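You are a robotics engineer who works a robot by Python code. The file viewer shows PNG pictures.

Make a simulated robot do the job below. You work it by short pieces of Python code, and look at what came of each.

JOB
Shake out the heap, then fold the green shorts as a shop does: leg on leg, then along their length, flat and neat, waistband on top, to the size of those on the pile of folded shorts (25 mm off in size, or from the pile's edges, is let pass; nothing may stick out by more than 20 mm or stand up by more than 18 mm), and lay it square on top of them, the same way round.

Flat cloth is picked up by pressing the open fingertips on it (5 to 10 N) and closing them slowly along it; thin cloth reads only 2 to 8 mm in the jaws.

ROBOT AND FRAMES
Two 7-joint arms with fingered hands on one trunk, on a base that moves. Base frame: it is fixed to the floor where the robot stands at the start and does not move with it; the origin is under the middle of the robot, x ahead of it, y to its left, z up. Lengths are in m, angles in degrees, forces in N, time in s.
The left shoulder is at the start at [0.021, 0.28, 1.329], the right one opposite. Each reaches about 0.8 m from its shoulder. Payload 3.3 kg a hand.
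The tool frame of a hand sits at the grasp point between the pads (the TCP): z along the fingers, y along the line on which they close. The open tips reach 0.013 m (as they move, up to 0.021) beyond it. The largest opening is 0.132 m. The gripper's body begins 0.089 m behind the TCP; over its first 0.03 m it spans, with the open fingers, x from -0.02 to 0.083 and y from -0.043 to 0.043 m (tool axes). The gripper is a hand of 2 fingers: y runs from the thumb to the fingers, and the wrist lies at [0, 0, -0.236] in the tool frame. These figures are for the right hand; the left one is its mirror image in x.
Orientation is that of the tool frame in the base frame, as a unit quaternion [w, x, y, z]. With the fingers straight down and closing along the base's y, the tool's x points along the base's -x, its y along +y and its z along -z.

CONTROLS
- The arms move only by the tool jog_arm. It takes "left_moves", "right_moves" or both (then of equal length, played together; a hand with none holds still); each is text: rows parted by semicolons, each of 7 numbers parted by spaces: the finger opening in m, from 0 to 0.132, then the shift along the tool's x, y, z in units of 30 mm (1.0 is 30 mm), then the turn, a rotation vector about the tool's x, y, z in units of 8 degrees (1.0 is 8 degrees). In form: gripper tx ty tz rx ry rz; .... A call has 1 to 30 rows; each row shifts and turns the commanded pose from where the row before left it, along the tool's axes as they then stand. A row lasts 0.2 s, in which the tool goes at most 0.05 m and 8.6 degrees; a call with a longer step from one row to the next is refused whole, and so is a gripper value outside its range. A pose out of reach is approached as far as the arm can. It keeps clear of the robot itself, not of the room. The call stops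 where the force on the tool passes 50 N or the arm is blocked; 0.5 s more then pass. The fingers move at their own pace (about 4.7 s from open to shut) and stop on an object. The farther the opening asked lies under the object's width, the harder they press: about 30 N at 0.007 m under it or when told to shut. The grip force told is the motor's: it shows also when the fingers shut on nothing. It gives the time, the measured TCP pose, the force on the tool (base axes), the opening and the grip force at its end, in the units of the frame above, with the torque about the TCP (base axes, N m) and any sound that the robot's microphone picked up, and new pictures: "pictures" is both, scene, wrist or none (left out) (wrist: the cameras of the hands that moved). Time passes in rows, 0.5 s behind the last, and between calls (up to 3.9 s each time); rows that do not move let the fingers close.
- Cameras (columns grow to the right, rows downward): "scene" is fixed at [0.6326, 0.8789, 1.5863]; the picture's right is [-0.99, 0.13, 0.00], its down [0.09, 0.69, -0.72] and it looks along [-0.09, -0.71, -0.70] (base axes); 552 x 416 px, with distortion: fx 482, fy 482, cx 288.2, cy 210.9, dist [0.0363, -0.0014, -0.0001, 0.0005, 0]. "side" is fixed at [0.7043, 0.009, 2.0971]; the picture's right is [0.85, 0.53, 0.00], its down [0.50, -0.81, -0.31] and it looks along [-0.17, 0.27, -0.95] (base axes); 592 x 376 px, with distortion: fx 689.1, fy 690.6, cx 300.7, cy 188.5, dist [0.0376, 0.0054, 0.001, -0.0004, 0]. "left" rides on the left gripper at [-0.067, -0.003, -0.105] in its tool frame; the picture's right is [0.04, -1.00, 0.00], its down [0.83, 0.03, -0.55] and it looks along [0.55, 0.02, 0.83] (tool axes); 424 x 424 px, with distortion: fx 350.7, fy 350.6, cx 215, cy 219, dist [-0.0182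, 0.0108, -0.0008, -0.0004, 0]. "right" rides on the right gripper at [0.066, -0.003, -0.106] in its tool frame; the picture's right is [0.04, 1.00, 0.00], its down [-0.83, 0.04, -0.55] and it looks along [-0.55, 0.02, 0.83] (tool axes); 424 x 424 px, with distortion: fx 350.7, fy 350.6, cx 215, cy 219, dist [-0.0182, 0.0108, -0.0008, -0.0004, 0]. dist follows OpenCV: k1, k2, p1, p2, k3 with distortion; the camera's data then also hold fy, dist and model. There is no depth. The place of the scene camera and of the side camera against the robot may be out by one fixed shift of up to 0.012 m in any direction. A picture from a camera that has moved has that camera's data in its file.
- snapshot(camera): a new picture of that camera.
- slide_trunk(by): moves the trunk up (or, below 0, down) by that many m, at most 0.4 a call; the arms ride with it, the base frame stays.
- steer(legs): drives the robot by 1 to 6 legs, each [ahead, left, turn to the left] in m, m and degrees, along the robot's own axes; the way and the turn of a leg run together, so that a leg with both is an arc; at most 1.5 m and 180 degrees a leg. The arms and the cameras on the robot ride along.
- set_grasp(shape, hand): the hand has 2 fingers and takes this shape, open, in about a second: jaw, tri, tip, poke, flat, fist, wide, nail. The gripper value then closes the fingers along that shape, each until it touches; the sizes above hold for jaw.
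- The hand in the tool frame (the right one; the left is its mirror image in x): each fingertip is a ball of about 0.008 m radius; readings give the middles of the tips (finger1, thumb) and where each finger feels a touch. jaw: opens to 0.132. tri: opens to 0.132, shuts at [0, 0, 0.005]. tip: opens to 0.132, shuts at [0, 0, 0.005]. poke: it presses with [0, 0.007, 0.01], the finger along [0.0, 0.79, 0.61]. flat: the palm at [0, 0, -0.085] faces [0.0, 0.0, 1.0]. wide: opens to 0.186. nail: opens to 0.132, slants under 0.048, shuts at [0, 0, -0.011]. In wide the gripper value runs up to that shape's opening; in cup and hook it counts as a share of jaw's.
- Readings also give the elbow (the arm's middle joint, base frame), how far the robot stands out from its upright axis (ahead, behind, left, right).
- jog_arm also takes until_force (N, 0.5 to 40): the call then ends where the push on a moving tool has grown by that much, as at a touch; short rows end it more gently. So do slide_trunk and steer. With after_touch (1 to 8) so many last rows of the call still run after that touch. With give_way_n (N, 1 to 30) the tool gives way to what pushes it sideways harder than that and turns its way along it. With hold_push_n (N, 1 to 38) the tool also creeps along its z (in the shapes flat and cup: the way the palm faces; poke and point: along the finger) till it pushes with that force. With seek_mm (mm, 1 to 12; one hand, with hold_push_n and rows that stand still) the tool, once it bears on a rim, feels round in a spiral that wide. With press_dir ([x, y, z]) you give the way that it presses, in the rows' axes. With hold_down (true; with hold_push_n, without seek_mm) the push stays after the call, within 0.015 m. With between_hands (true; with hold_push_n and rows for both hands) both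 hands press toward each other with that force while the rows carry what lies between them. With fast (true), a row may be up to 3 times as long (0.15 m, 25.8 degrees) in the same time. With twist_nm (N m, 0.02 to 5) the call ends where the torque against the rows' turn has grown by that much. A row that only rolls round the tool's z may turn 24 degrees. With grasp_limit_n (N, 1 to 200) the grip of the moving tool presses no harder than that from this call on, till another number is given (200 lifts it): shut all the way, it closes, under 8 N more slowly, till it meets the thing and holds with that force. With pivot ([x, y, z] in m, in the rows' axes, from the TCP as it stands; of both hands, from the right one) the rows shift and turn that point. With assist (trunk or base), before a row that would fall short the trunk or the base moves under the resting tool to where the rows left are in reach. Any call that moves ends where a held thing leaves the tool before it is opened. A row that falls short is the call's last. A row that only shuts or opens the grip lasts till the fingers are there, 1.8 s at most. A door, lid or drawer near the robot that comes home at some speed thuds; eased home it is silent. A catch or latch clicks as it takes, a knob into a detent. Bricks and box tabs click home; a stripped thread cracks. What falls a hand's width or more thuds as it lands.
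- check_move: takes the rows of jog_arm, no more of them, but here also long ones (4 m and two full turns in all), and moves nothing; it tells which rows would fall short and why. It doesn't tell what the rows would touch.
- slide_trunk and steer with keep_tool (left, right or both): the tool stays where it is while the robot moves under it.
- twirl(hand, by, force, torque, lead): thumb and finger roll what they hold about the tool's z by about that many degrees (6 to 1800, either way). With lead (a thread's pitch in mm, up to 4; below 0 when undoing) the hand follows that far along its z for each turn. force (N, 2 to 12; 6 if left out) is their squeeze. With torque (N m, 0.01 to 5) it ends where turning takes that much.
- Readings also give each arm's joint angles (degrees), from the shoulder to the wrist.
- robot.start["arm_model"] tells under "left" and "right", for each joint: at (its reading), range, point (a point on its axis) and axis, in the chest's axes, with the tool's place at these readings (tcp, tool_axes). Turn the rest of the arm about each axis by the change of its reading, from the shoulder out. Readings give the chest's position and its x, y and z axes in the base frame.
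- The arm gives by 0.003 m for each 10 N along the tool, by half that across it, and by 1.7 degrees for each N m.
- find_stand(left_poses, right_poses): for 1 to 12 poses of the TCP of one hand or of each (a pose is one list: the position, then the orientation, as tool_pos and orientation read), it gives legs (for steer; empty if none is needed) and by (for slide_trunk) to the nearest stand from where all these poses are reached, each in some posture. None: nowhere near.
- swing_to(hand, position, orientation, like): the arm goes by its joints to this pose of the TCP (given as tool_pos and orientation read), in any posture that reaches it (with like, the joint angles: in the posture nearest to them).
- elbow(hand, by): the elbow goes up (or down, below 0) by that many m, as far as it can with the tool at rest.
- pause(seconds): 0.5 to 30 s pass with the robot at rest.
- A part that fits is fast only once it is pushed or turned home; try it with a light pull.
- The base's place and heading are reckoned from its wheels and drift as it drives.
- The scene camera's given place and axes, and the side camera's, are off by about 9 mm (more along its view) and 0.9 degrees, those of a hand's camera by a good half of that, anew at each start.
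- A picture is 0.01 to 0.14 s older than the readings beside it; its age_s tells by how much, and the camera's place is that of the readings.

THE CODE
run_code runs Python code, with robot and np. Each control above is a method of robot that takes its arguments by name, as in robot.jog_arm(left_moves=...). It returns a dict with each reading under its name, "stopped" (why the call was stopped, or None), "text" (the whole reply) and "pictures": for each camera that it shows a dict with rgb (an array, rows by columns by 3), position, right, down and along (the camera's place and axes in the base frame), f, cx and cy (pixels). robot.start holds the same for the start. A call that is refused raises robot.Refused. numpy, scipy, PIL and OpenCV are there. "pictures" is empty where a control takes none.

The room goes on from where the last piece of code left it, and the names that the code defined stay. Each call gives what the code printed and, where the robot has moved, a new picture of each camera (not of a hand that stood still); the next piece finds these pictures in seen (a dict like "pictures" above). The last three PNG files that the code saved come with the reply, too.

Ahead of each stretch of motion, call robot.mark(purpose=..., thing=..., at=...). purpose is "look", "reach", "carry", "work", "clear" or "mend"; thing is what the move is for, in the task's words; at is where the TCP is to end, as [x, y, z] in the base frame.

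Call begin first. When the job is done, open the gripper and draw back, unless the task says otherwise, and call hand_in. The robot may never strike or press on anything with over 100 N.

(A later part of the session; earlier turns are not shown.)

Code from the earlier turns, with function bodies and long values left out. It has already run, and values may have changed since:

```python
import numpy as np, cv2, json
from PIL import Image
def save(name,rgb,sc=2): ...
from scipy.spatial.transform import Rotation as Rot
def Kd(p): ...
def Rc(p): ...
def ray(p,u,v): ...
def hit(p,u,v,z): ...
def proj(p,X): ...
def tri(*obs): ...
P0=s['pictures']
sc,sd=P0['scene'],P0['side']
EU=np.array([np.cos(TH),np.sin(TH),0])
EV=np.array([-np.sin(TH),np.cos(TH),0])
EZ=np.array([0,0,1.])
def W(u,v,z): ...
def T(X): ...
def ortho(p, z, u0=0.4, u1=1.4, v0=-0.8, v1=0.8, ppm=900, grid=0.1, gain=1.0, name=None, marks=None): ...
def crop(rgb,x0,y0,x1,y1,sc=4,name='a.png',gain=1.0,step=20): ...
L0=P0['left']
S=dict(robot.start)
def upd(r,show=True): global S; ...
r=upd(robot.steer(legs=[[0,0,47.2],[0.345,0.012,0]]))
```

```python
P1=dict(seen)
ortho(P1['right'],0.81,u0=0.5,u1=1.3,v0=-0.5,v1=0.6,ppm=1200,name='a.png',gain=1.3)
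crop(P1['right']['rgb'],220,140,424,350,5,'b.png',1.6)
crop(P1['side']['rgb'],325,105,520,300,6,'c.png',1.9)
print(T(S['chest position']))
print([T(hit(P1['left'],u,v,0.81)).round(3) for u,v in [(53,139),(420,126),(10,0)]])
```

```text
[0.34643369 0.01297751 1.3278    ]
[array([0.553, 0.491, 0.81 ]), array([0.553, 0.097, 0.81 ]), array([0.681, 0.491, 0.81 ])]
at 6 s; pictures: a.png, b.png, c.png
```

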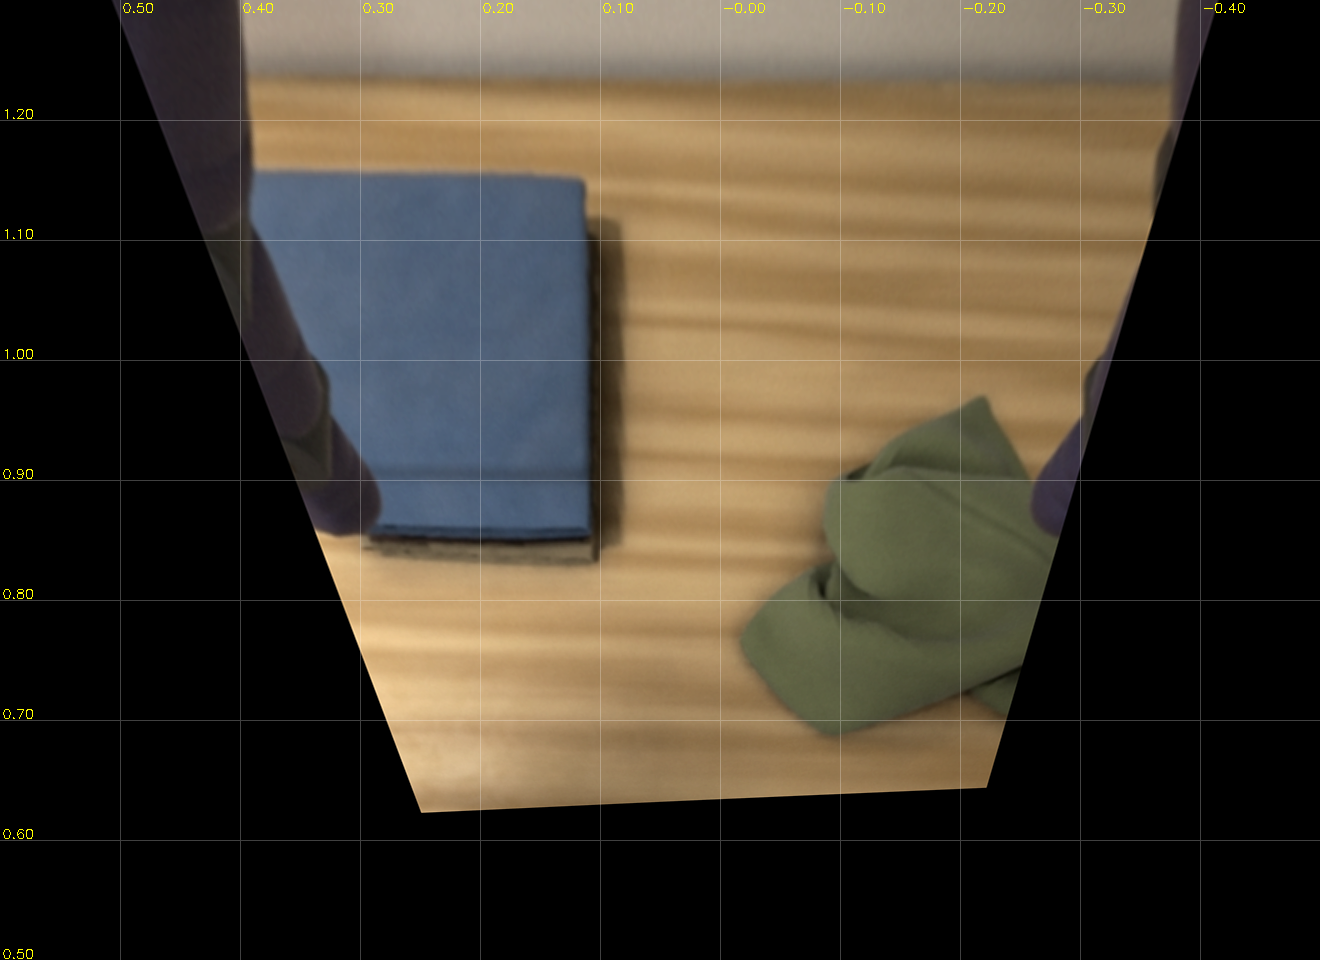

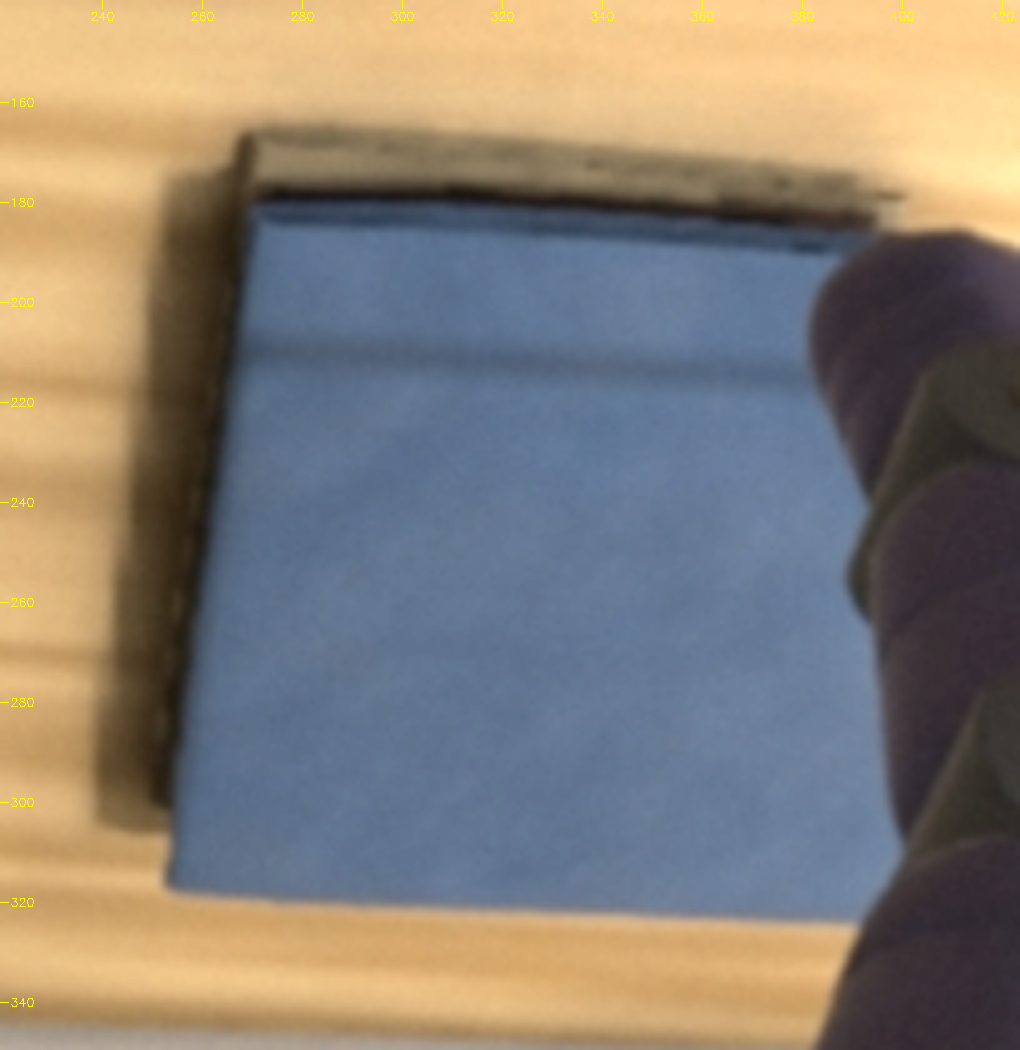

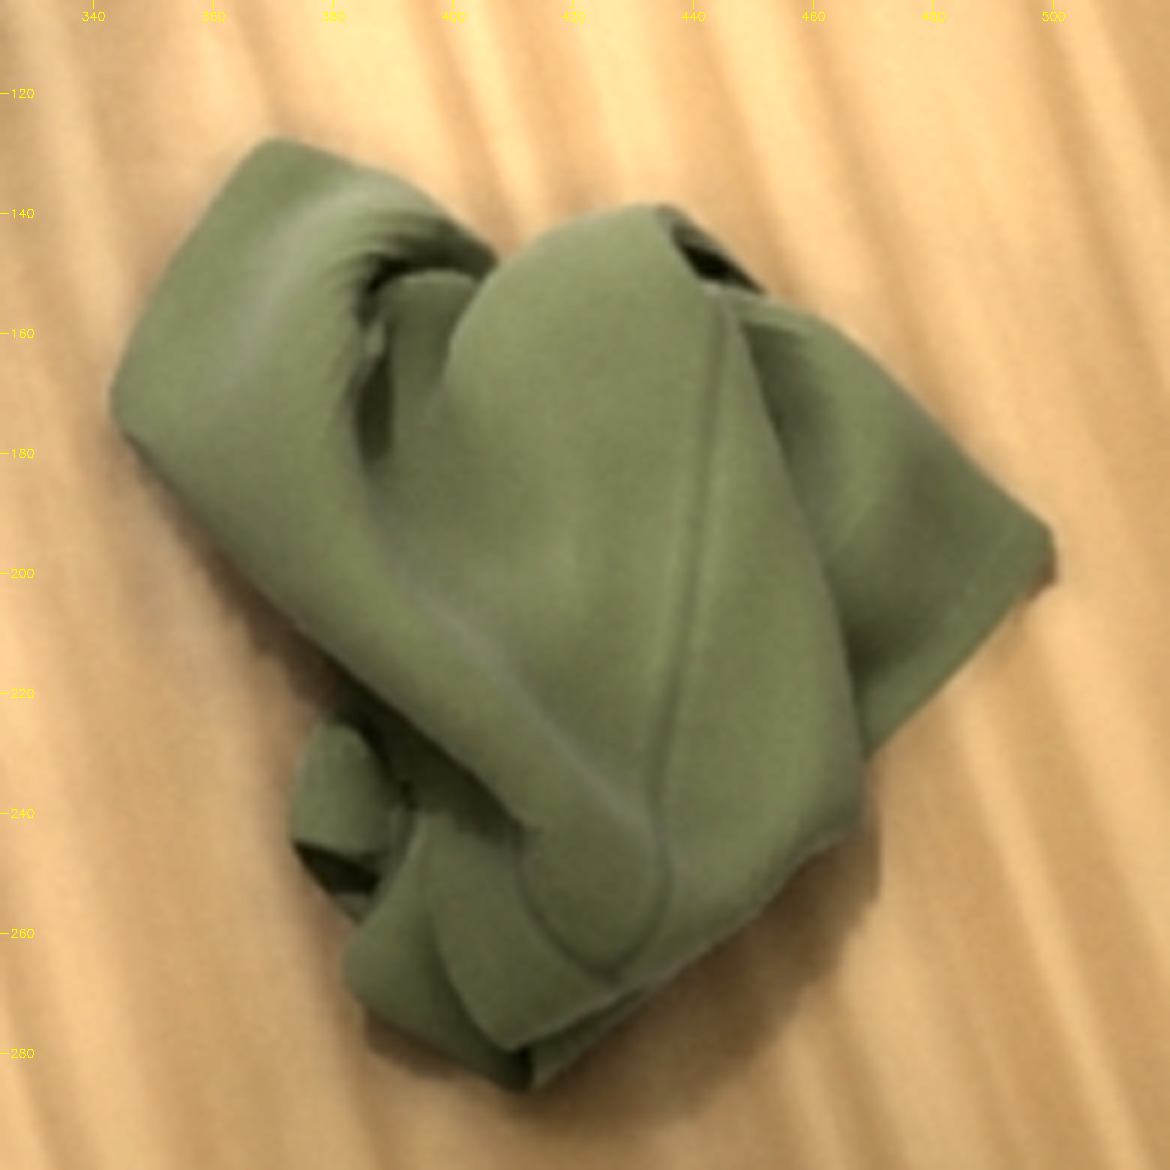

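```python
RT=np.stack([EU,EV,EZ],1)  # table->base
def q2R(q): return Rot.from_quat([q[1],q[2],q[3],q[0]]).as_matrix()
def R2q(R):
    q=Rot.from_matrix(R).as_quat(); return [q[3],q[0],q[1],q[2]]
def rx(a): return Rot.from_euler('x',a,degrees=True).as_matrix()
def ry(a): return Rot.from_euler('y',a,degrees=True).as_matrix()
def rz(a): return Rot.from_euler('z',a,degrees=True).as_matrix()
RD={'left':np.diag([-1.,1,-1]),'right':np.diag([1.,-1,-1])}   # fingers down, camera on the far side
def ori(h,yaw=0,pitch=0,spin=0):
    # spin: about own axis (ccw from above), pitch: fingers lean out along heading yaw
    return rz(yaw)@ry(-pitch)@rz(spin)@RD[h]
def pose(h): return T(S[h+'_tool_pos']), RT.T@q2R(S[h+'_orientation'])
AM=robot.start['arm_model']
def fk(h,q,full=False):
    m=AM[h];R=np.eye(3);t=np.zeros(3);pts=[];axs=[]
    for i in range(7):
        a=np.array(m['axis'][i]);a=a/np.linalg.norm(a);p=np.array(m['point'][i])
        pts.append(R@p+t);axs.append(R@a)
        Ri=Rot.from_rotvec(a*np.radians(q[i]-m['at'][i])).as_matrix()
        t=R@(p-Ri@p)+t;R=R@Ri
    C=RT.T@np.array(S['chest axes']).T;c=T(S['chest position'])
    pos=C@(R@np.array(m['tcp'])+t)+c;Ro=C@R@np.array(m['tool_axes']).T
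    if full: return pos,Ro,np.array(pts)@C.T+c,np.array(axs)@C.T
    return pos,Ro
for h in ('left','right'):
    print(fk(h,S[h+'_joint angles'])[0],pose(h)[0]); print(fk(h,S[h+'_joint angles'])[1].round(2))
    pts=np.array(AM[h]['point']);print(np.linalg.norm(pts[3]-pts[1]),np.linalg.norm(pts[5]-pts[3]),np.linalg.norm(np.array(AM[h]['tcp'])-pts[5]))
    q=list(S[h+'_joint angles']);q[3]=2;_,_,pp,_=fk(h,q,True);print('max',np.linalg.norm(pp[5]-pp[1]), pp[1])
from scipy.optimize import least_squares
def ik(h,p,R,q0=None,dz=0):
    q0=np.array(S[h+'_joint angles'] if q0 is None else q0,float);rg=np.array(AM[h]['range'])
    q0=np.clip(q0,rg[:,0]+2.1,rg[:,1]-2.1)
    def f(q):
        pp,RR=fk(h,q);pp=pp+[0,0,dz]
        return np.r_[(pp-p)*1000,np.degrees(Rot.from_matrix(RR.T@R).as_rotvec())*3,(q-q0)*0.01]
    r=least_squares(f,q0,bounds=(rg[:,0]+2,rg[:,1]-2))
    return r.x.round(0),np.linalg.norm(r.fun[:3]).round(1),(np.linalg.norm(r.fun[3:6])/3).round(1)
def path(h,wps,vmax=0.035,wmax=7.5,start=None):
    # wps: list of (pos,R,grip[,n]); returns list of (pos,R,grip)
    p,R=pose(h) if start is None else start[:2]; out=[]
    for w in wps:
        p1=p if w[0] is None else np.array(w[0],float);R1=R if w[1] is None else w[1]
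        rv=Rot.from_matrix(R.T@R1).as_rotvec()
        n=max(1,int(np.ceil(max(np.linalg.norm(p1-p)/vmax,np.degrees(np.linalg.norm(rv))/wmax)-1e-9)))
        if len(w)>3: n=w[3]
        for i in range(1,n+1):
            out.append((p+(p1-p)*i/n,R@Rot.from_rotvec(rv*i/n).as_matrix(),w[2]))
        p,R=p1,R1
    return out
def rows(h,pl,start=None):
    p,R=pose(h) if start is None else start[:2];o=[]
    for p1,R1,g in pl:
        t=R.T@(p1-p)/0.03;r=np.degrees(Rot.from_matrix(R.T@R1).as_rotvec())/8
        o.append(' '.join('%.4f'%x for x in [g,*t,*r]));p,R=p1,R1
    return '; '.join(o)
def chk(left=None,right=None):
    kw={}
    if left: kw['left_moves']=rows('left',left)
    if right: kw['right_moves']=rows('right',right)
    r=robot.check_move(**kw);print(r['text'][:900]);return r
def go(left=None,right=None,show=True,**kw):
    n=max(len(left or []),len(right or []))
    if left: left=left+[left[-1]]*(n-len(left))
    if right: right=right+[right[-1]]*(n-len(right))
    i=0
    while i<n:
        k=dict(kw); m=min(30,n-i)
        if n-i>30 and n-i<=60: m=(n-i+1)//2
        if left: k['left_moves']=rows('left',left[i:i+m])
        if right: k['right_moves']=rows('right',right[i:i+m])
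        r=robot.jog_arm(**k);i+=m
        upd(r,show and (i>=n or bool(r['stopped'])))
        if r['stopped']: break
    return r
def mark(purpose,thing,p): robot.mark(purpose=purpose,thing=thing,at=W(*p).round(3).tolist())
R1c=P1['right']
for nm,a,b in [('near right top',(271,184),(974/2.5,152/2.5)),('far right top',(253,317),(1278/2.5,70/2.5)),('near right bottom',(268,166),(962/2.5,175/2.5)),('hem corner',(62,236),(500,195)),('heap left',(186,117),(369,127))]:
    X,e=tri((R1c,*a),(sd,*b));print(nm,T(X).round(4),e)
print('waist corner',T(tri((sc,492/2.5,742/2.5),(sd,410,279))[0]),tri((sc,492/2.5,742/2.5),(sd,410,279))[1])
crop(P1['scene']['rgb'],135,280,345,416,6,'a.png',2.0)
```

```text
[0.61433761 0.31232895 1.07059125] [0.61816244 0.31379542 1.0684    ]
[[-1. -0. -0.]
 [-0.  1.  0.]
 [ 0.  0. -1.]]
0.29257282854017735 0.22954402627818482 0.23631102386473635
max 0.5139866868917923 [0.3611511  0.29083117 1.3286505 ]
[0.68455543 0.01896208 1.16400101] [0.68801128 0.02133785 1.1617    ]
[[-1. -0.  0.]
 [-0.  1. -0.]
 [-0. -0. -1.]]
0.292607826279476 0.2295699239883134 0.2363150651143511
max 0.5139762421590608 [ 0.36294502 -0.26967425  1.32861545]
near right top [0.84   0.1023 0.8487] [0.0002, 0.0002]
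far right top [1.1019 0.1056 0.8511] [0.0007, 0.0007]
near right bottom [0.8338 0.1031 0.8087] [0.0019, 0.0019]
hem corner [ 0.9695 -0.2163  0.8107] [0.0001, 0.0001]
heap left [ 0.7635 -0.014   0.8192] [0.0, 0.0]
waist corner [ 0.73696729 -0.32645538  0.83788993] [0.0074, 0.0074]
at 6 s; pictures: a.png
```

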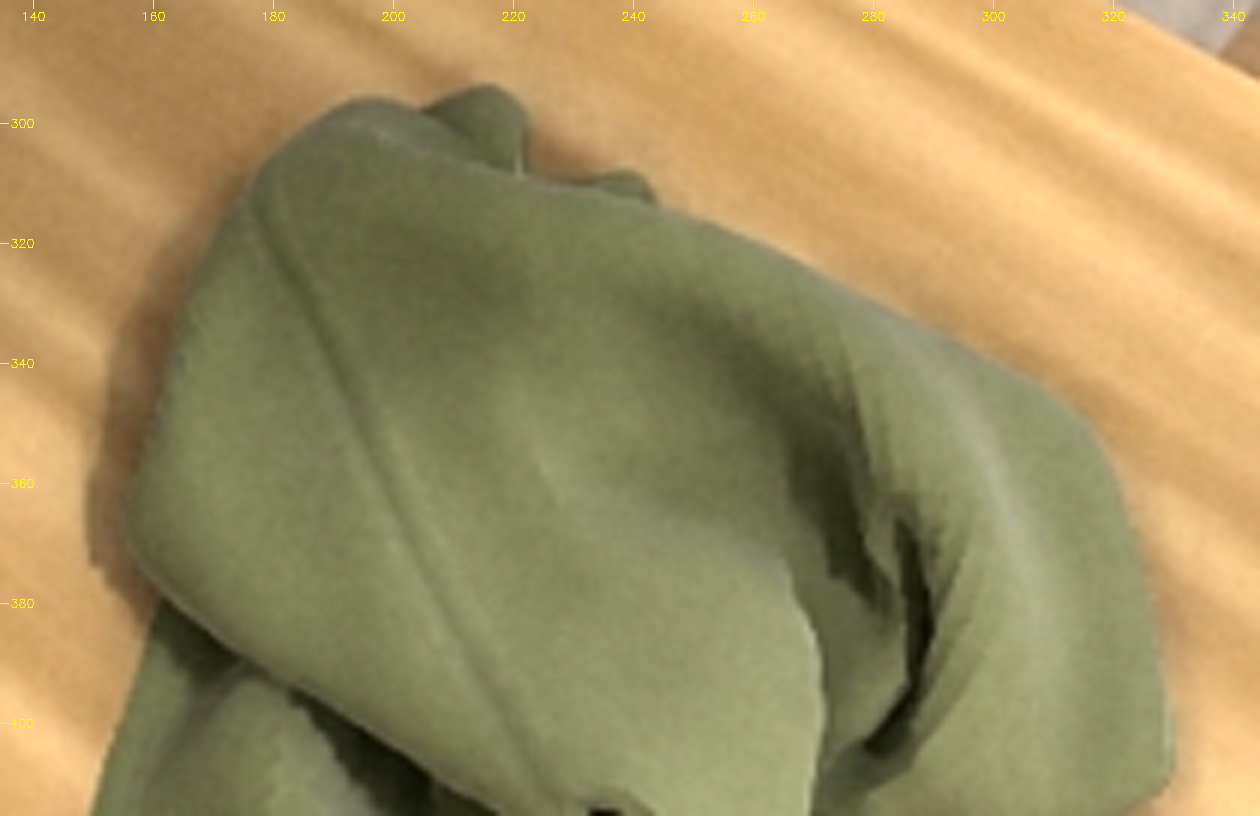

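```python
p=[0.675,-0.27,0.97]
pl=path('right',[(p,ori('right',0,0,180),0.07)],vmax=0.03)
chk(right=pl)
mark('reach','waistband of the green shorts',p)
r=go(right=pl)
```

```text
every row is in reach
right fingertips at the last pose, as now bent (base frame): [[0.602, 0.361, 0.966], [0.71, 0.26, 0.966]]
stopped: None t 9.2
left uvz [0.6175 0.3128 1.0689] F [ 0.1 -0.1  0. ] w 0.1318 gf 0.1 q [121.2, 49.7, -116.7, 137.7, -74.1, 11.4, -95.0]
right uvz [ 0.6737 -0.2709  0.971 ] F [ 0.1  0.1 -0.2] w 0.0701 gf 0.1 q [105.0, 38.7, -125.3, 117.4, -61.8, -1.4, 74.8]
at 9 s; pictures: scene, right, side
```

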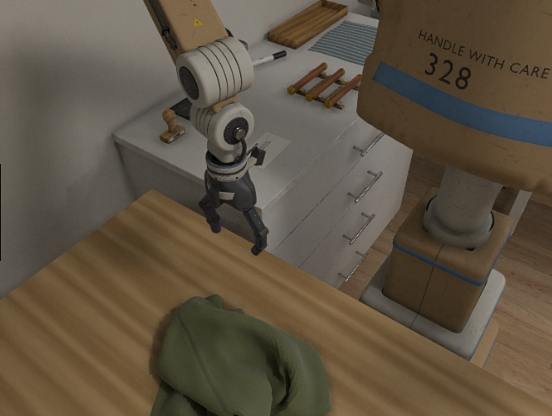

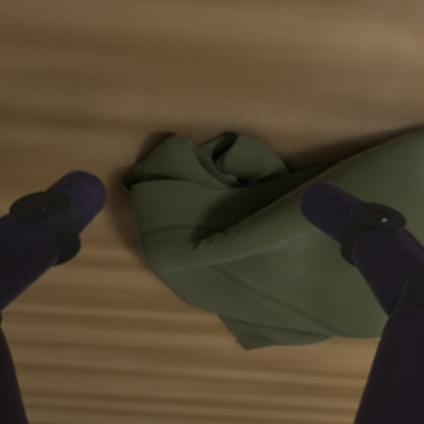

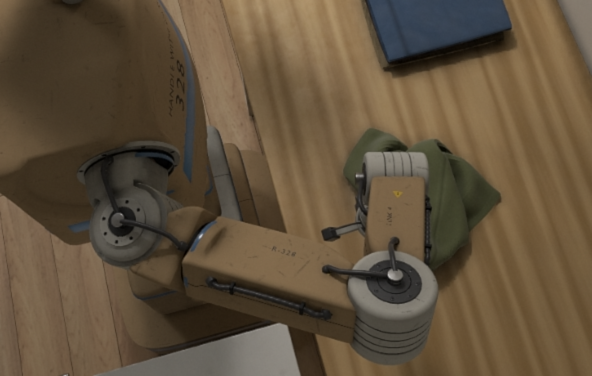

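```python
def snap(cam,n=4):
    ps=[robot.snapshot(camera=cam) for _ in range(n)]
    ps=[(q['pictures'][cam] if 'pictures' in q else q) for q in ps]
    p=dict(ps[-1]);p['rgb']=np.mean([q['rgb'].astype(float) for q in ps],0).round().astype(np.uint8);p['f32']=np.mean([q['rgb'].astype(np.float32) for q in ps],0)
    return p
def enh(p,x0,y0,x1,y1,sc=4,name='a.png',lo=None,hi=None,flip=False,step=20,sharp=1.0):
    a=p.get('f32',p['rgb'].astype(np.float32))[y0:y1,x0:x1]
    a=cv2.resize(a,None,fx=sc,fy=sc,interpolation=cv2.INTER_CUBIC)
    a=a+sharp*(a-cv2.GaussianBlur(a,(0,0),sc*2.0))
    lo=10 if lo is None else lo;hi=130 if hi is None else hi
    im=np.clip((a-lo)/(hi-lo)*255,0,255).astype(np.uint8)
    if flip: im=np.ascontiguousarray(im[::-1,::-1])
    H,Wd=im.shape[:2]
    for x in range((x0//step+1)*step,x1,step):
        X=int((x-x0+.5)*sc);X=Wd-X if flip else X;cv2.line(im,(X,0),(X,8),(255,0,0),1);cv2.putText(im,str(x),(X-12,20),0,0.4,(255,0,0),1)
    for y in range((y0//step+1)*step,y1,step):
        Y=int((y-y0+.5)*sc);Y=H-Y if flip else Y;cv2.line(im,(0,Y),(8,Y),(255,0,0),1);cv2.putText(im,str(y),(10,Y+4),0,0.4,(255,0,0),1)
    Image.fromarray(im).save(name)
R2c=snap('right',6)
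enh(R2c,100,110,424,370,4,'a.png',10,105,flip=True)
```

```text
at 9 s; pictures: a.png
```

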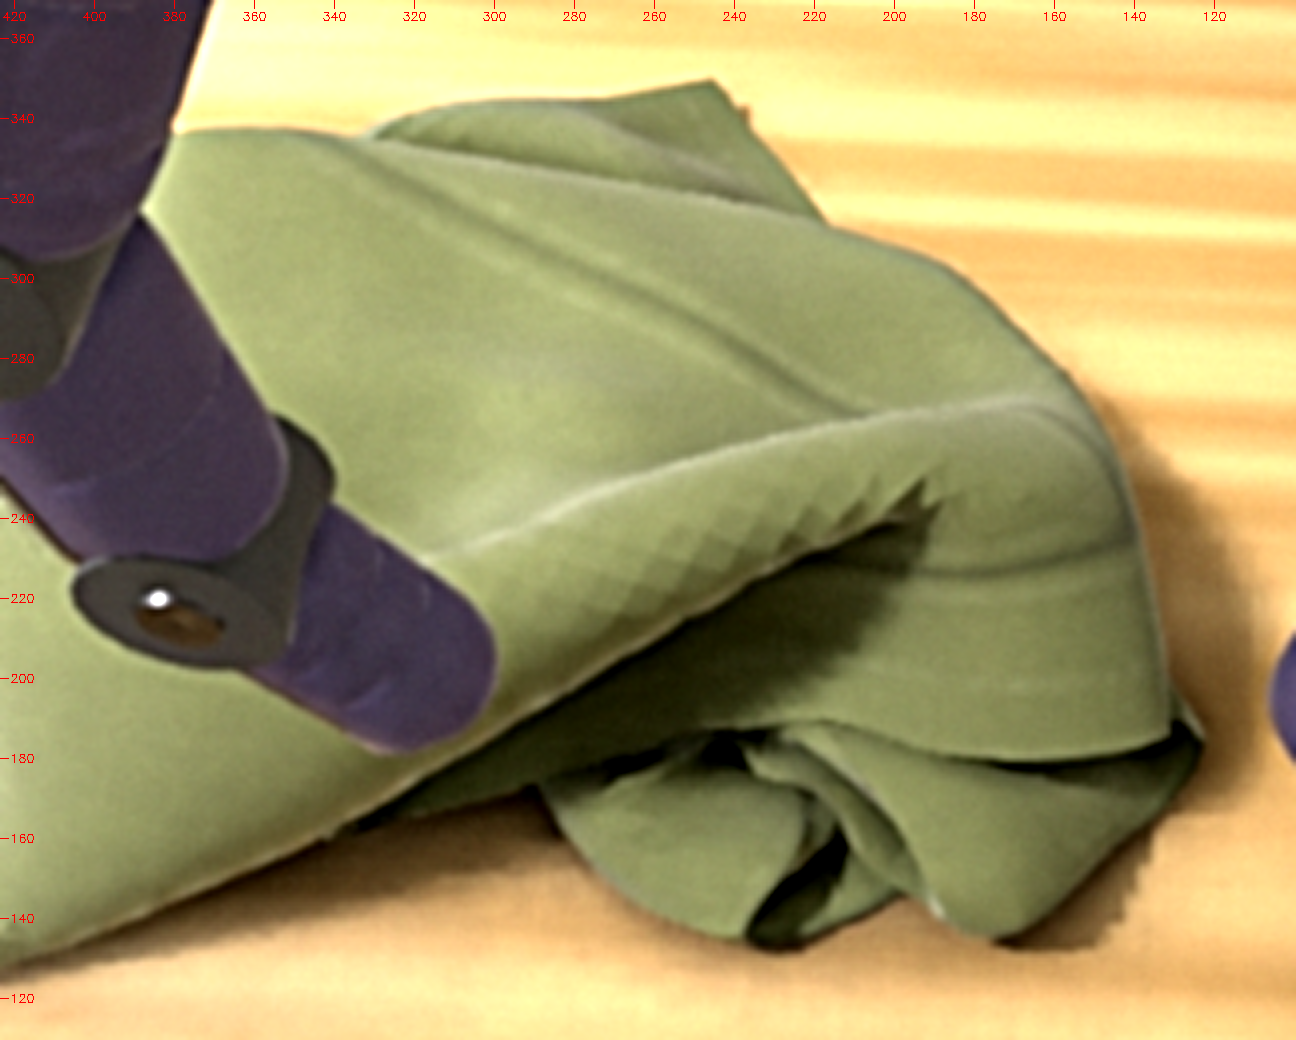

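```python
sd1=P1['side'];sc1=P1['scene']
for nm,a,b in [('edge at right fold',(135,187),(410,279)),('seam/stitch junction',(140,235),(428,267)),('lower corner',(122,185),(413,286)),('stitch under ridge',(200,228),(412,249)),('lower lobe',(172,133),(381.5,266)),('curl',(233,136),(373.5,245)),('hem corner',(246,349),(499,193)),('edge meets 2nd',(215,189),(396,245))]:
    X,e=tri((R2c,*a),(sd1,*b));print(nm,T(X).round(4),e, 'scene px',proj(sc1,X).round(0))
sc2=snap('scene',6)
enh(sc2,135,280,345,416,6,'a.png',10,120)
enh(R2c,105,120,265,290,7,'b.png',10,90,flip=True,step=10)
enh(sd1,360,205,480,300,10,'c.png',10,100,step=10)
```

```text
edge at right fold [ 0.7431 -0.3311  0.8323] [0.0008, 0.0008] scene px [[189. 300.]]
seam/stitch junction [ 0.7759 -0.3238  0.8538] [0.0032, 0.0032] scene px [[178. 307.]]
lower corner [ 0.7462 -0.3436  0.824 ] [0.0006, 0.0006] scene px [[184. 301.]]
stitch under ridge [ 0.7603 -0.2806  0.8582] [0.002, 0.002] scene px [[201. 312.]]
lower lobe [ 0.6949 -0.2979  0.8463] [0.0035, 0.0035] scene px [[219. 287.]]
curl [ 0.6942 -0.256   0.8451] [0.0025, 0.0025] scene px [[236. 298.]]
hem corner [ 0.9666 -0.2173  0.8157] [0.004, 0.004] scene px [[143. 442.]]
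edge meets 2nd [ 0.7349 -0.2669  0.8462] [0.0019, 0.0019] scene px [[217. 309.]]
at 9 s; pictures: a.png, b.png, c.png
```

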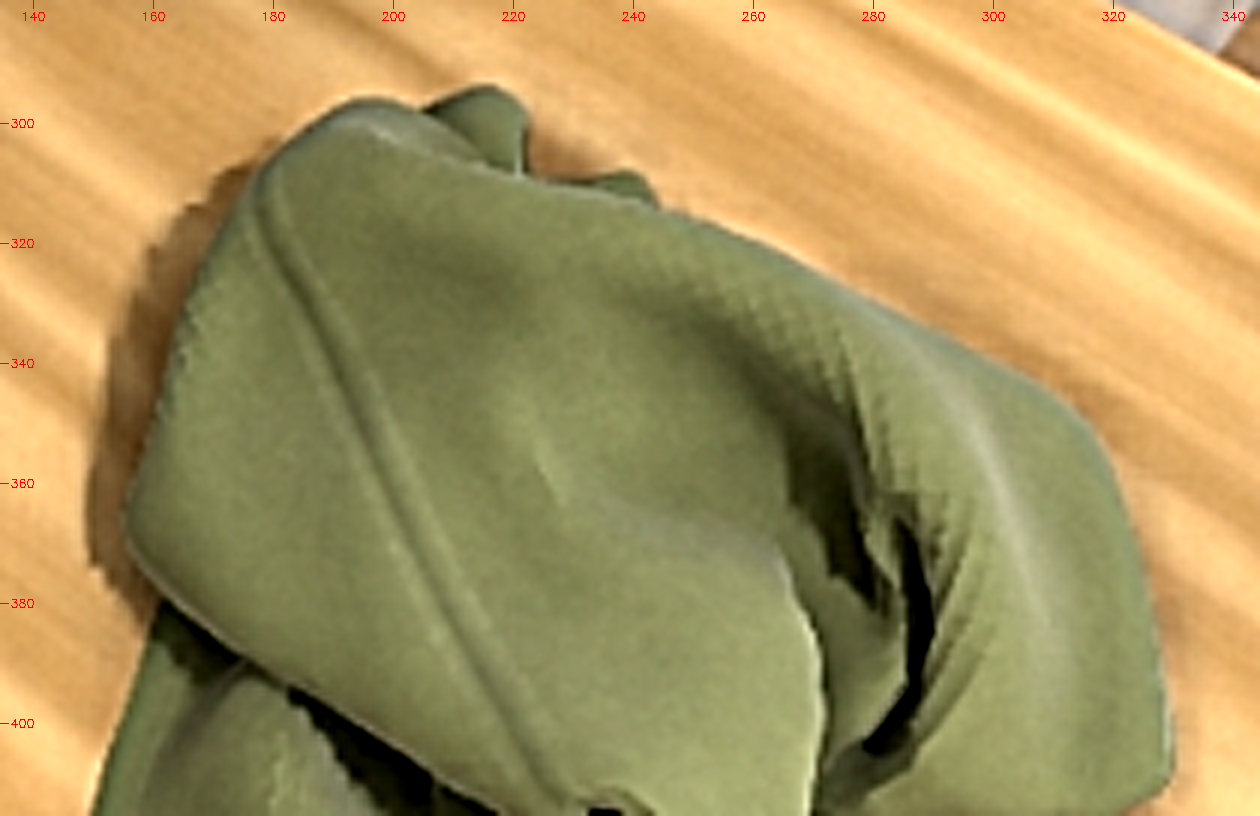

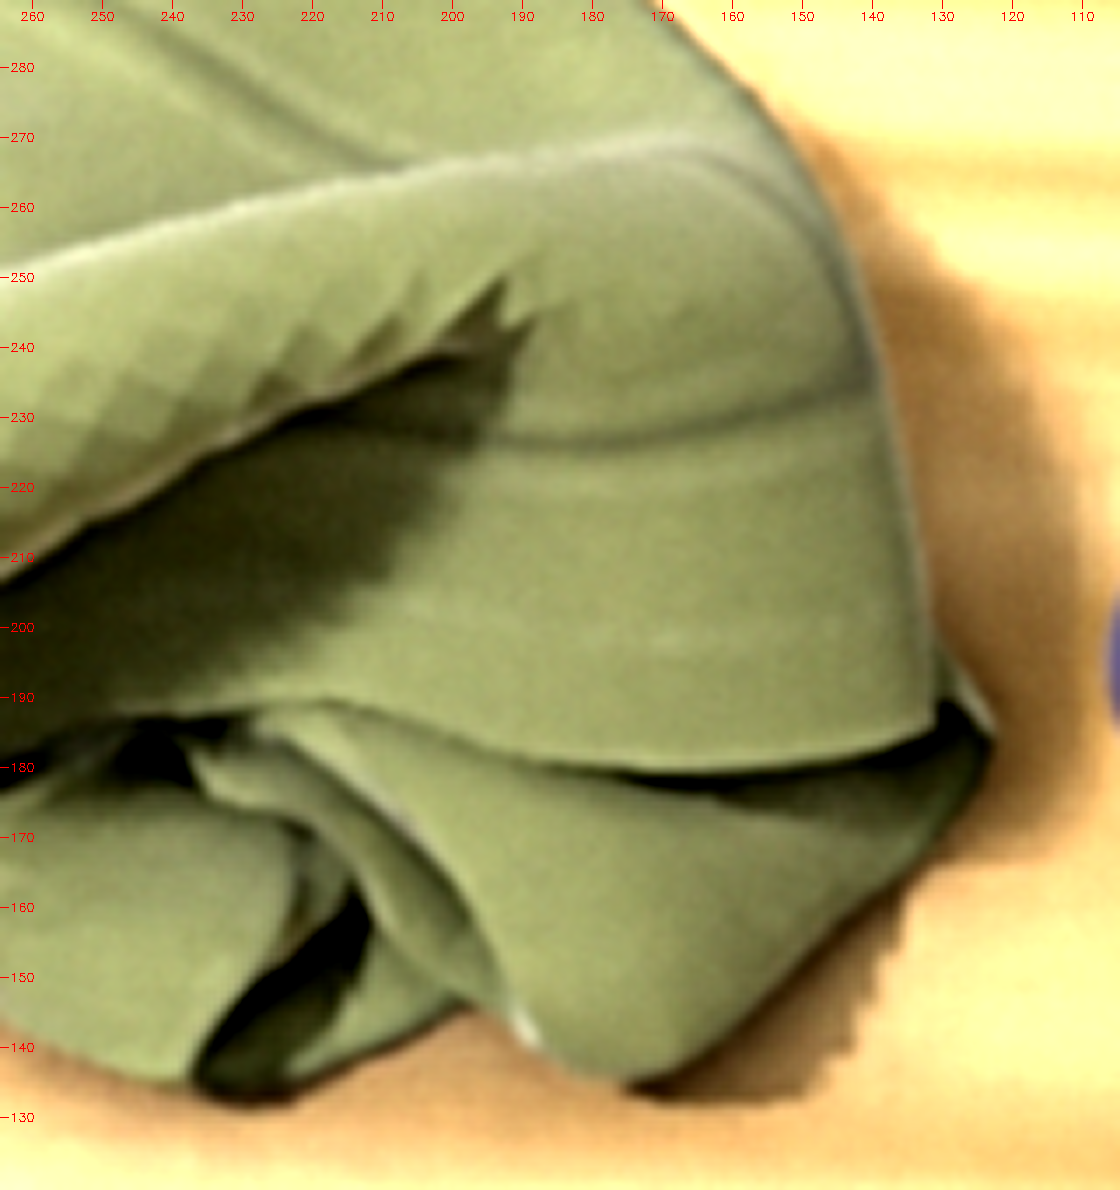

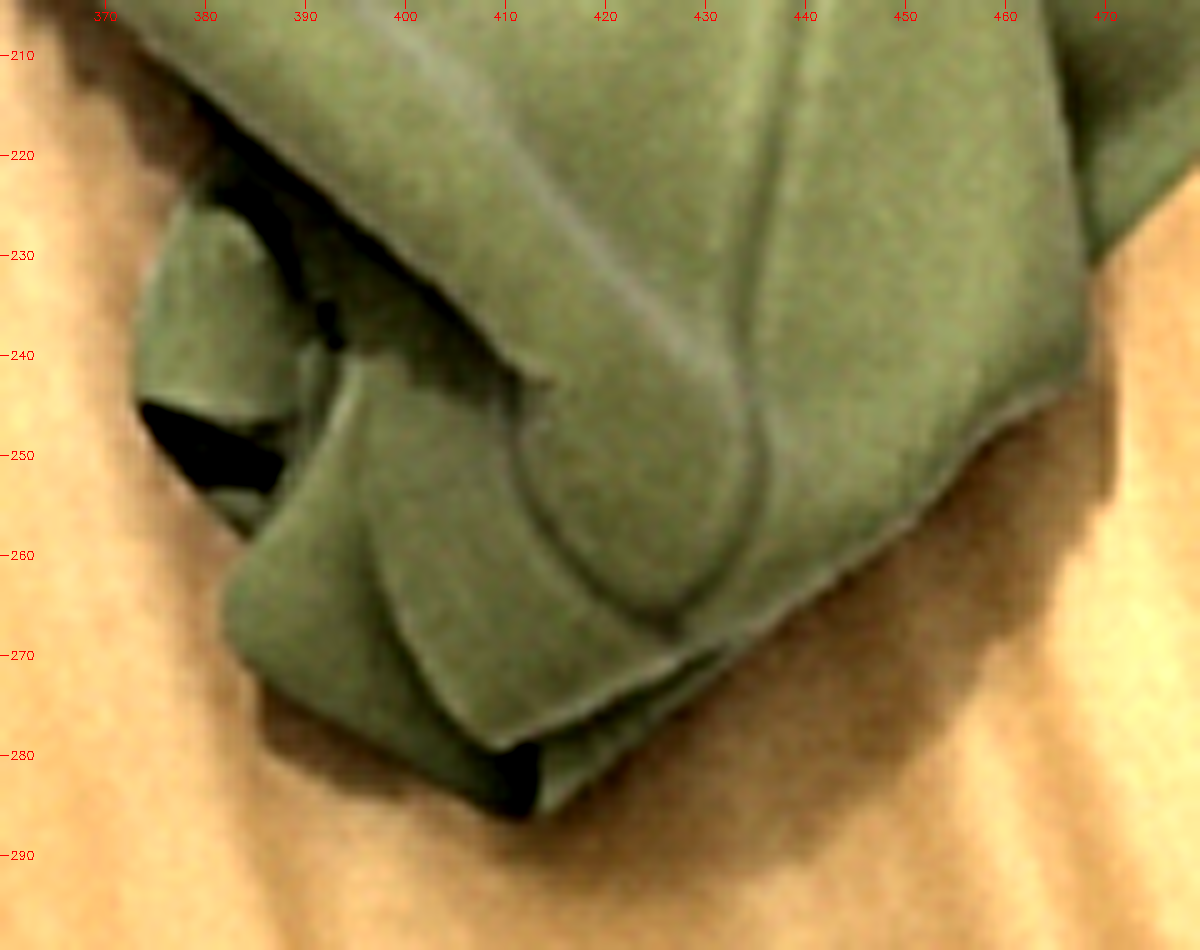

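```python
Rg=ori('right',0,0,195)
p=[0.768,-0.305,0.847]
pl=path('right',[([0.745,-0.297,0.93],ori('right',0,0,190),0.07,3),([0.768,-0.305,0.89],Rg,0.07,2),(p,Rg,0.07,3)])
mark('reach','waistband of the green shorts',p)
r=go(right=pl)
Rb=snap('right',3)
r=go(right=path('right',[(None,None,0.0,2)]))
print(r['text'])
enh(Rb,60,100,380,380,3,'a.png',10,100,flip=True)
enh(snap('right',3),60,100,380,380,3,'b.png',10,100,flip=True)
```

```text
stopped: None t 11.1
left uvz [0.6178 0.3129 1.0688] F [0.1 0.1 0.2] w 0.1318 gf 0.1 q [121.3, 49.8, -116.7, 137.9, -74.1, 11.5, -94.9]
right uvz [ 0.7677 -0.3056  0.8468] F [-0.5 -0.3  0. ] w 0.0701 gf 0.1 q [82.8, 28.5, -125.1, 71.2, -51.1, 5.4, 32.1]
stopped: None t 14.5
left uvz [0.6175 0.3129 1.0688] F [0.1 0.2 0.1] w 0.1318 gf 0.1 q [121.3, 49.8, -116.7, 137.8, -74.1, 11.5, -94.9]
right uvz [ 0.7677 -0.3055  0.8473] F [-0.1  0.1 -0.1] w 0.0001 gf 30.5 q [82.8, 28.6, -125.1, 71.4, -51.1, 5.2, 32.2]
clock: 14.5
left_tool_pos: [0.1888, 0.666, 1.0688]
left_orientation: [-0.002, -0.403, 0.915, -0.001]
left_wrist_force: [-0.1, 0.2, 0.1]
left_mean force: [-0.04, 0.15, 0.09]
left_wrist_torque: [-0.02, -0.01, 0.0]
left_grip_width: 0.1318
left_gripper_force: 0.1
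left_shape: jaw
left_fingertips: [[0.0, 0.0744, 0.0053], [0.0002, -0.075, 0.0046]]
left_joint angles: [121.3, 49.8, -116.7, 137.8, -74.1, 11.5, -94.9]
left_elbow: [0.004, 0.737, 1.424]
right_tool_pos: [0.7451, 0.357, 0.8473]
right_orientation: [-0.002, -0.515, 0.857, 0.001]
right_wrist_force: [-0.1, 0.0, -0.1]
right_mean force: [-0.17, -0.07, -0.04]
right_wrist_torque: [0.03, 0.02, 0.02]
right_grip_width: 0.0001
right_gripper_force: 30.5
right_shape: jaw
right_fingertips: [[-0.0004, 0.0139, 0.0055], [0.0006, -0.0042, 0.0034]]
right_joint angles: [82.8, 28.6, -125.1, 71.4, -51.1, 5.2, 32.2]
right_elbow: [0.709, 0.196, 1.277]
right joints allow a turn about the tool's z of: [160.0, -210.0]
trunk travel left (down, up): [-0.61, 0.151]
robot x, y, heading: [0.2226, 0.2584, 47.6]
stands out: [0.48, 0.3, 0.56, 0.48]
chest position: [0.2269, 0.2618, 1.3271]
chest axes: [[0.6758, 0.7371, -0.0079], [-0.7371, 0.6758, -0.0003], [0.0051, 0.006, 1.0]]
at 15 s; pictures: scene, right, side, a.png, b.png
```

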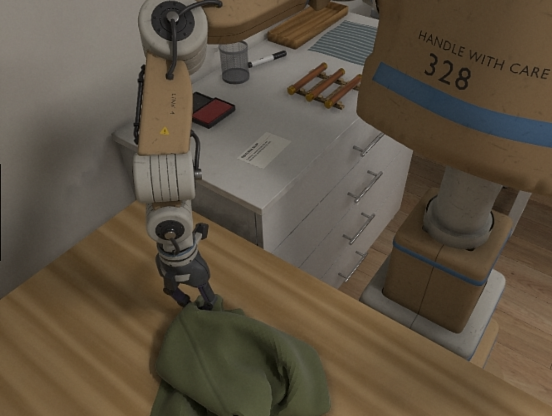

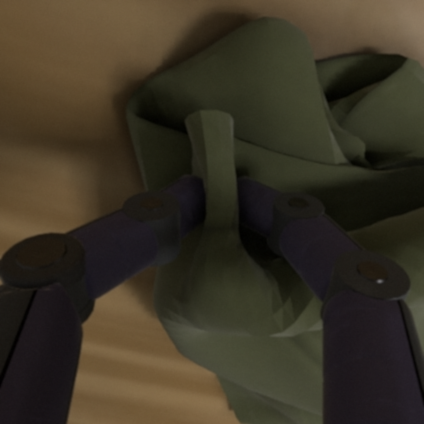

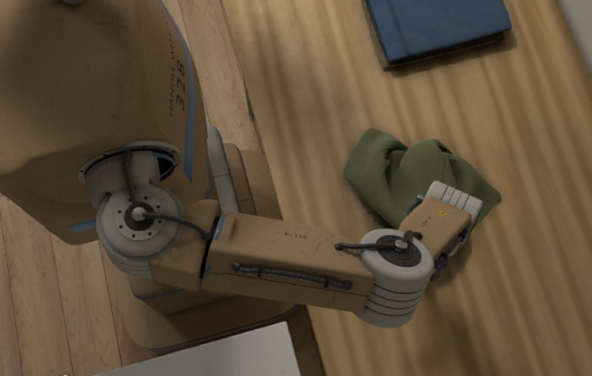

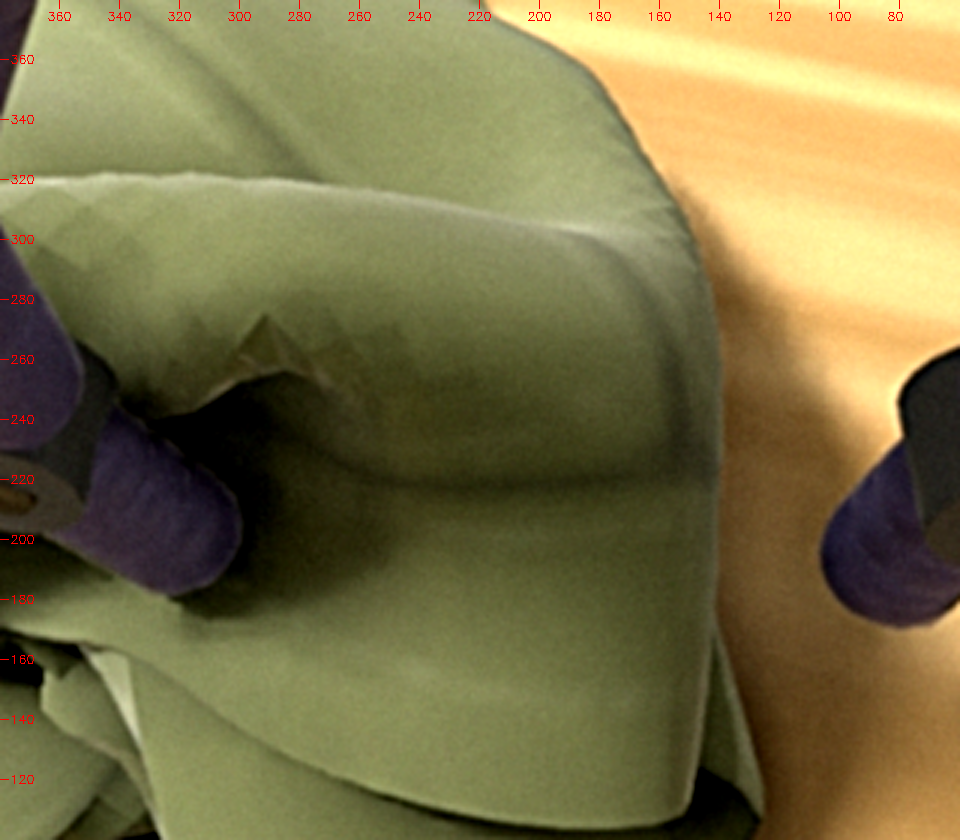

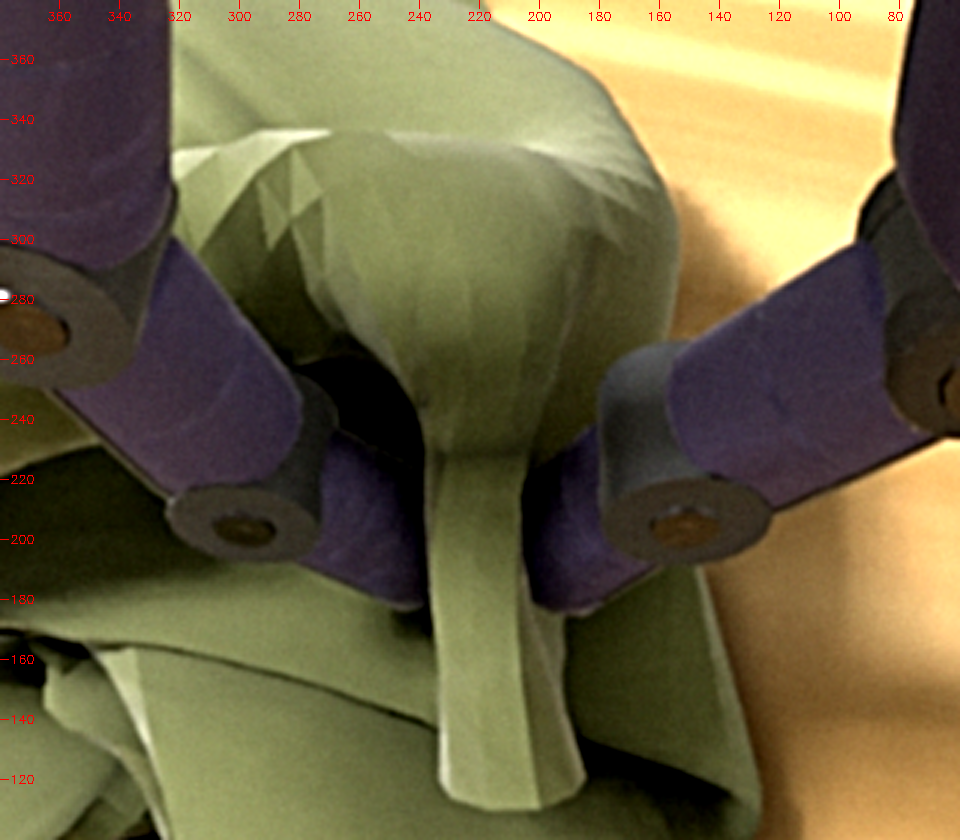

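```python
for p,yaw,pit,tot in [([0.76,-0.12,1.42],70,60,180),([0.78,-0.12,1.42],60,65,170),([0.80,-0.12,1.42],45,65,170),([0.78,-0.10,1.40],75,70,170)]:
    R=ori('right',yaw,pit,tot-yaw)
    print(p,yaw,pit,ik('right',np.array(p),R))
    pl=path('right',[([0.77,-0.28,1.0],ori('right',yaw,10,190-yaw),0.0,6),(p,R,0.0,18)])
    chk(right=pl)
```

```text
[0.76, -0.12, 1.42] 70 60 (array([123.,  51., -78., 100., -55.,  35.,  82.]), np.float64(0.0), np.float64(0.0))
every row is in reach
right fingertips at the last pose, as now bent (base frame): [[0.591, 0.484, 1.428], [0.601, 0.478, 1.414]]
[0.78, -0.12, 1.42] 60 65 (array([122.,  54., -79., 108., -49.,  21.,  92.]), np.float64(0.0), np.float64(0.0))
every row is in reach
right fingertips at the last pose, as now bent (base frame): [[0.607, 0.499, 1.429], [0.615, 0.493, 1.414]]
[0.8, -0.12, 1.42] 45 65 (array([128.,  50., -82., 114., -54.,   6.,  92.]), np.float64(0.0), np.float64(0.0))
every row is in reach
right fingertips at the last pose, as now bent (base frame): [[0.62, 0.515, 1.427], [0.63, 0.508, 1.415]]
[0.78, -0.1, 1.4] 75 70 (array([109.,  52., -75., 101., -42.,  32.,  92.]), np.float64(0.0), np.float64(0.0))
every row is in reach
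right fingertips at the last pose, as now bent (base frame): [[0.594, 0.512, 1.411], [0.6, 0.506, 1.395]]
at 15 s; pictures: scene, side
```

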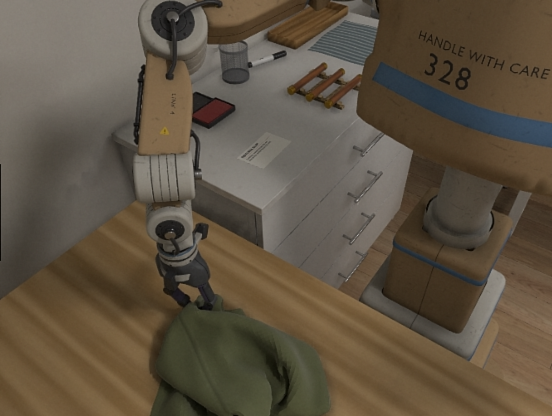

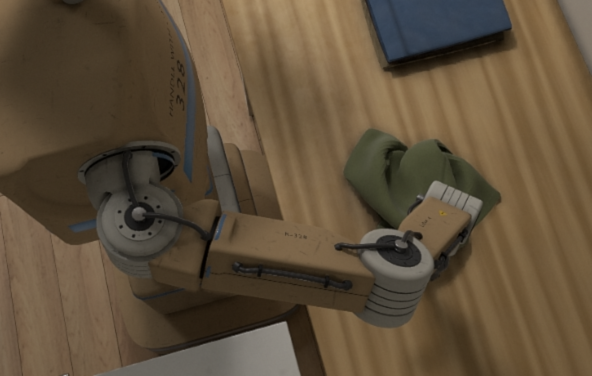

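```python
pr=path('right',[([0.77,-0.28,1.0],ori('right',60,10,130),0.0,7),([0.775,-0.22,1.15],ori('right',60,30,122),0.0,6)])
plf=path('left',[([0.77,0.24,1.17],ori('left',-15,58,0),0.132,13)])
chk(plf,pr)
mark('work','lift the green shorts by the waistband',[0.775,-0.22,1.15])
r=go(plf,pr)
Lp=snap('left',5)
ortho(Lp,0.85,u0=0.75,u1=1.2,v0=0.0,v1=0.5,ppm=2000,grid=0.05,name='a.png',gain=1.4)
```

```text
left hand would fall short: row 5, 6, 7, 9 (row 5: joint 3, 4 at its end (1 is at the shoulder); short by 0.005 m and 2.0 degrees; the last pose is in reach with the trunk moved by 0.05 m; with assist the robot looks for a place from which the rows are in reach)
left fingertips at the last pose, as now bent (base frame): [[0.309, 0.793, 1.169], [0.389, 0.667, 1.168]]
right fingertips at the last pose, as now bent (base frame): [[0.675, 0.43, 1.15], [0.689, 0.419, 1.144]]
stopped: None t 16.8
left uvz [0.6728 0.2863 1.1061] F [-0.9 -0.7  0.3] w 0.1318 gf 0.0 q [147.5, 36.7, -146.6, 144.7, -44.4, -6.0, -93.9]
right uvz [ 0.768  -0.288   0.9553] F [-0.1  0.3 -1.2] w 0.0001 gf 29.7 q [96.7, 39.9, -118.5, 91.9, -58.5, 5.0, 40.7]
at 17 s; pictures: scene, right, left, side, a.png
```

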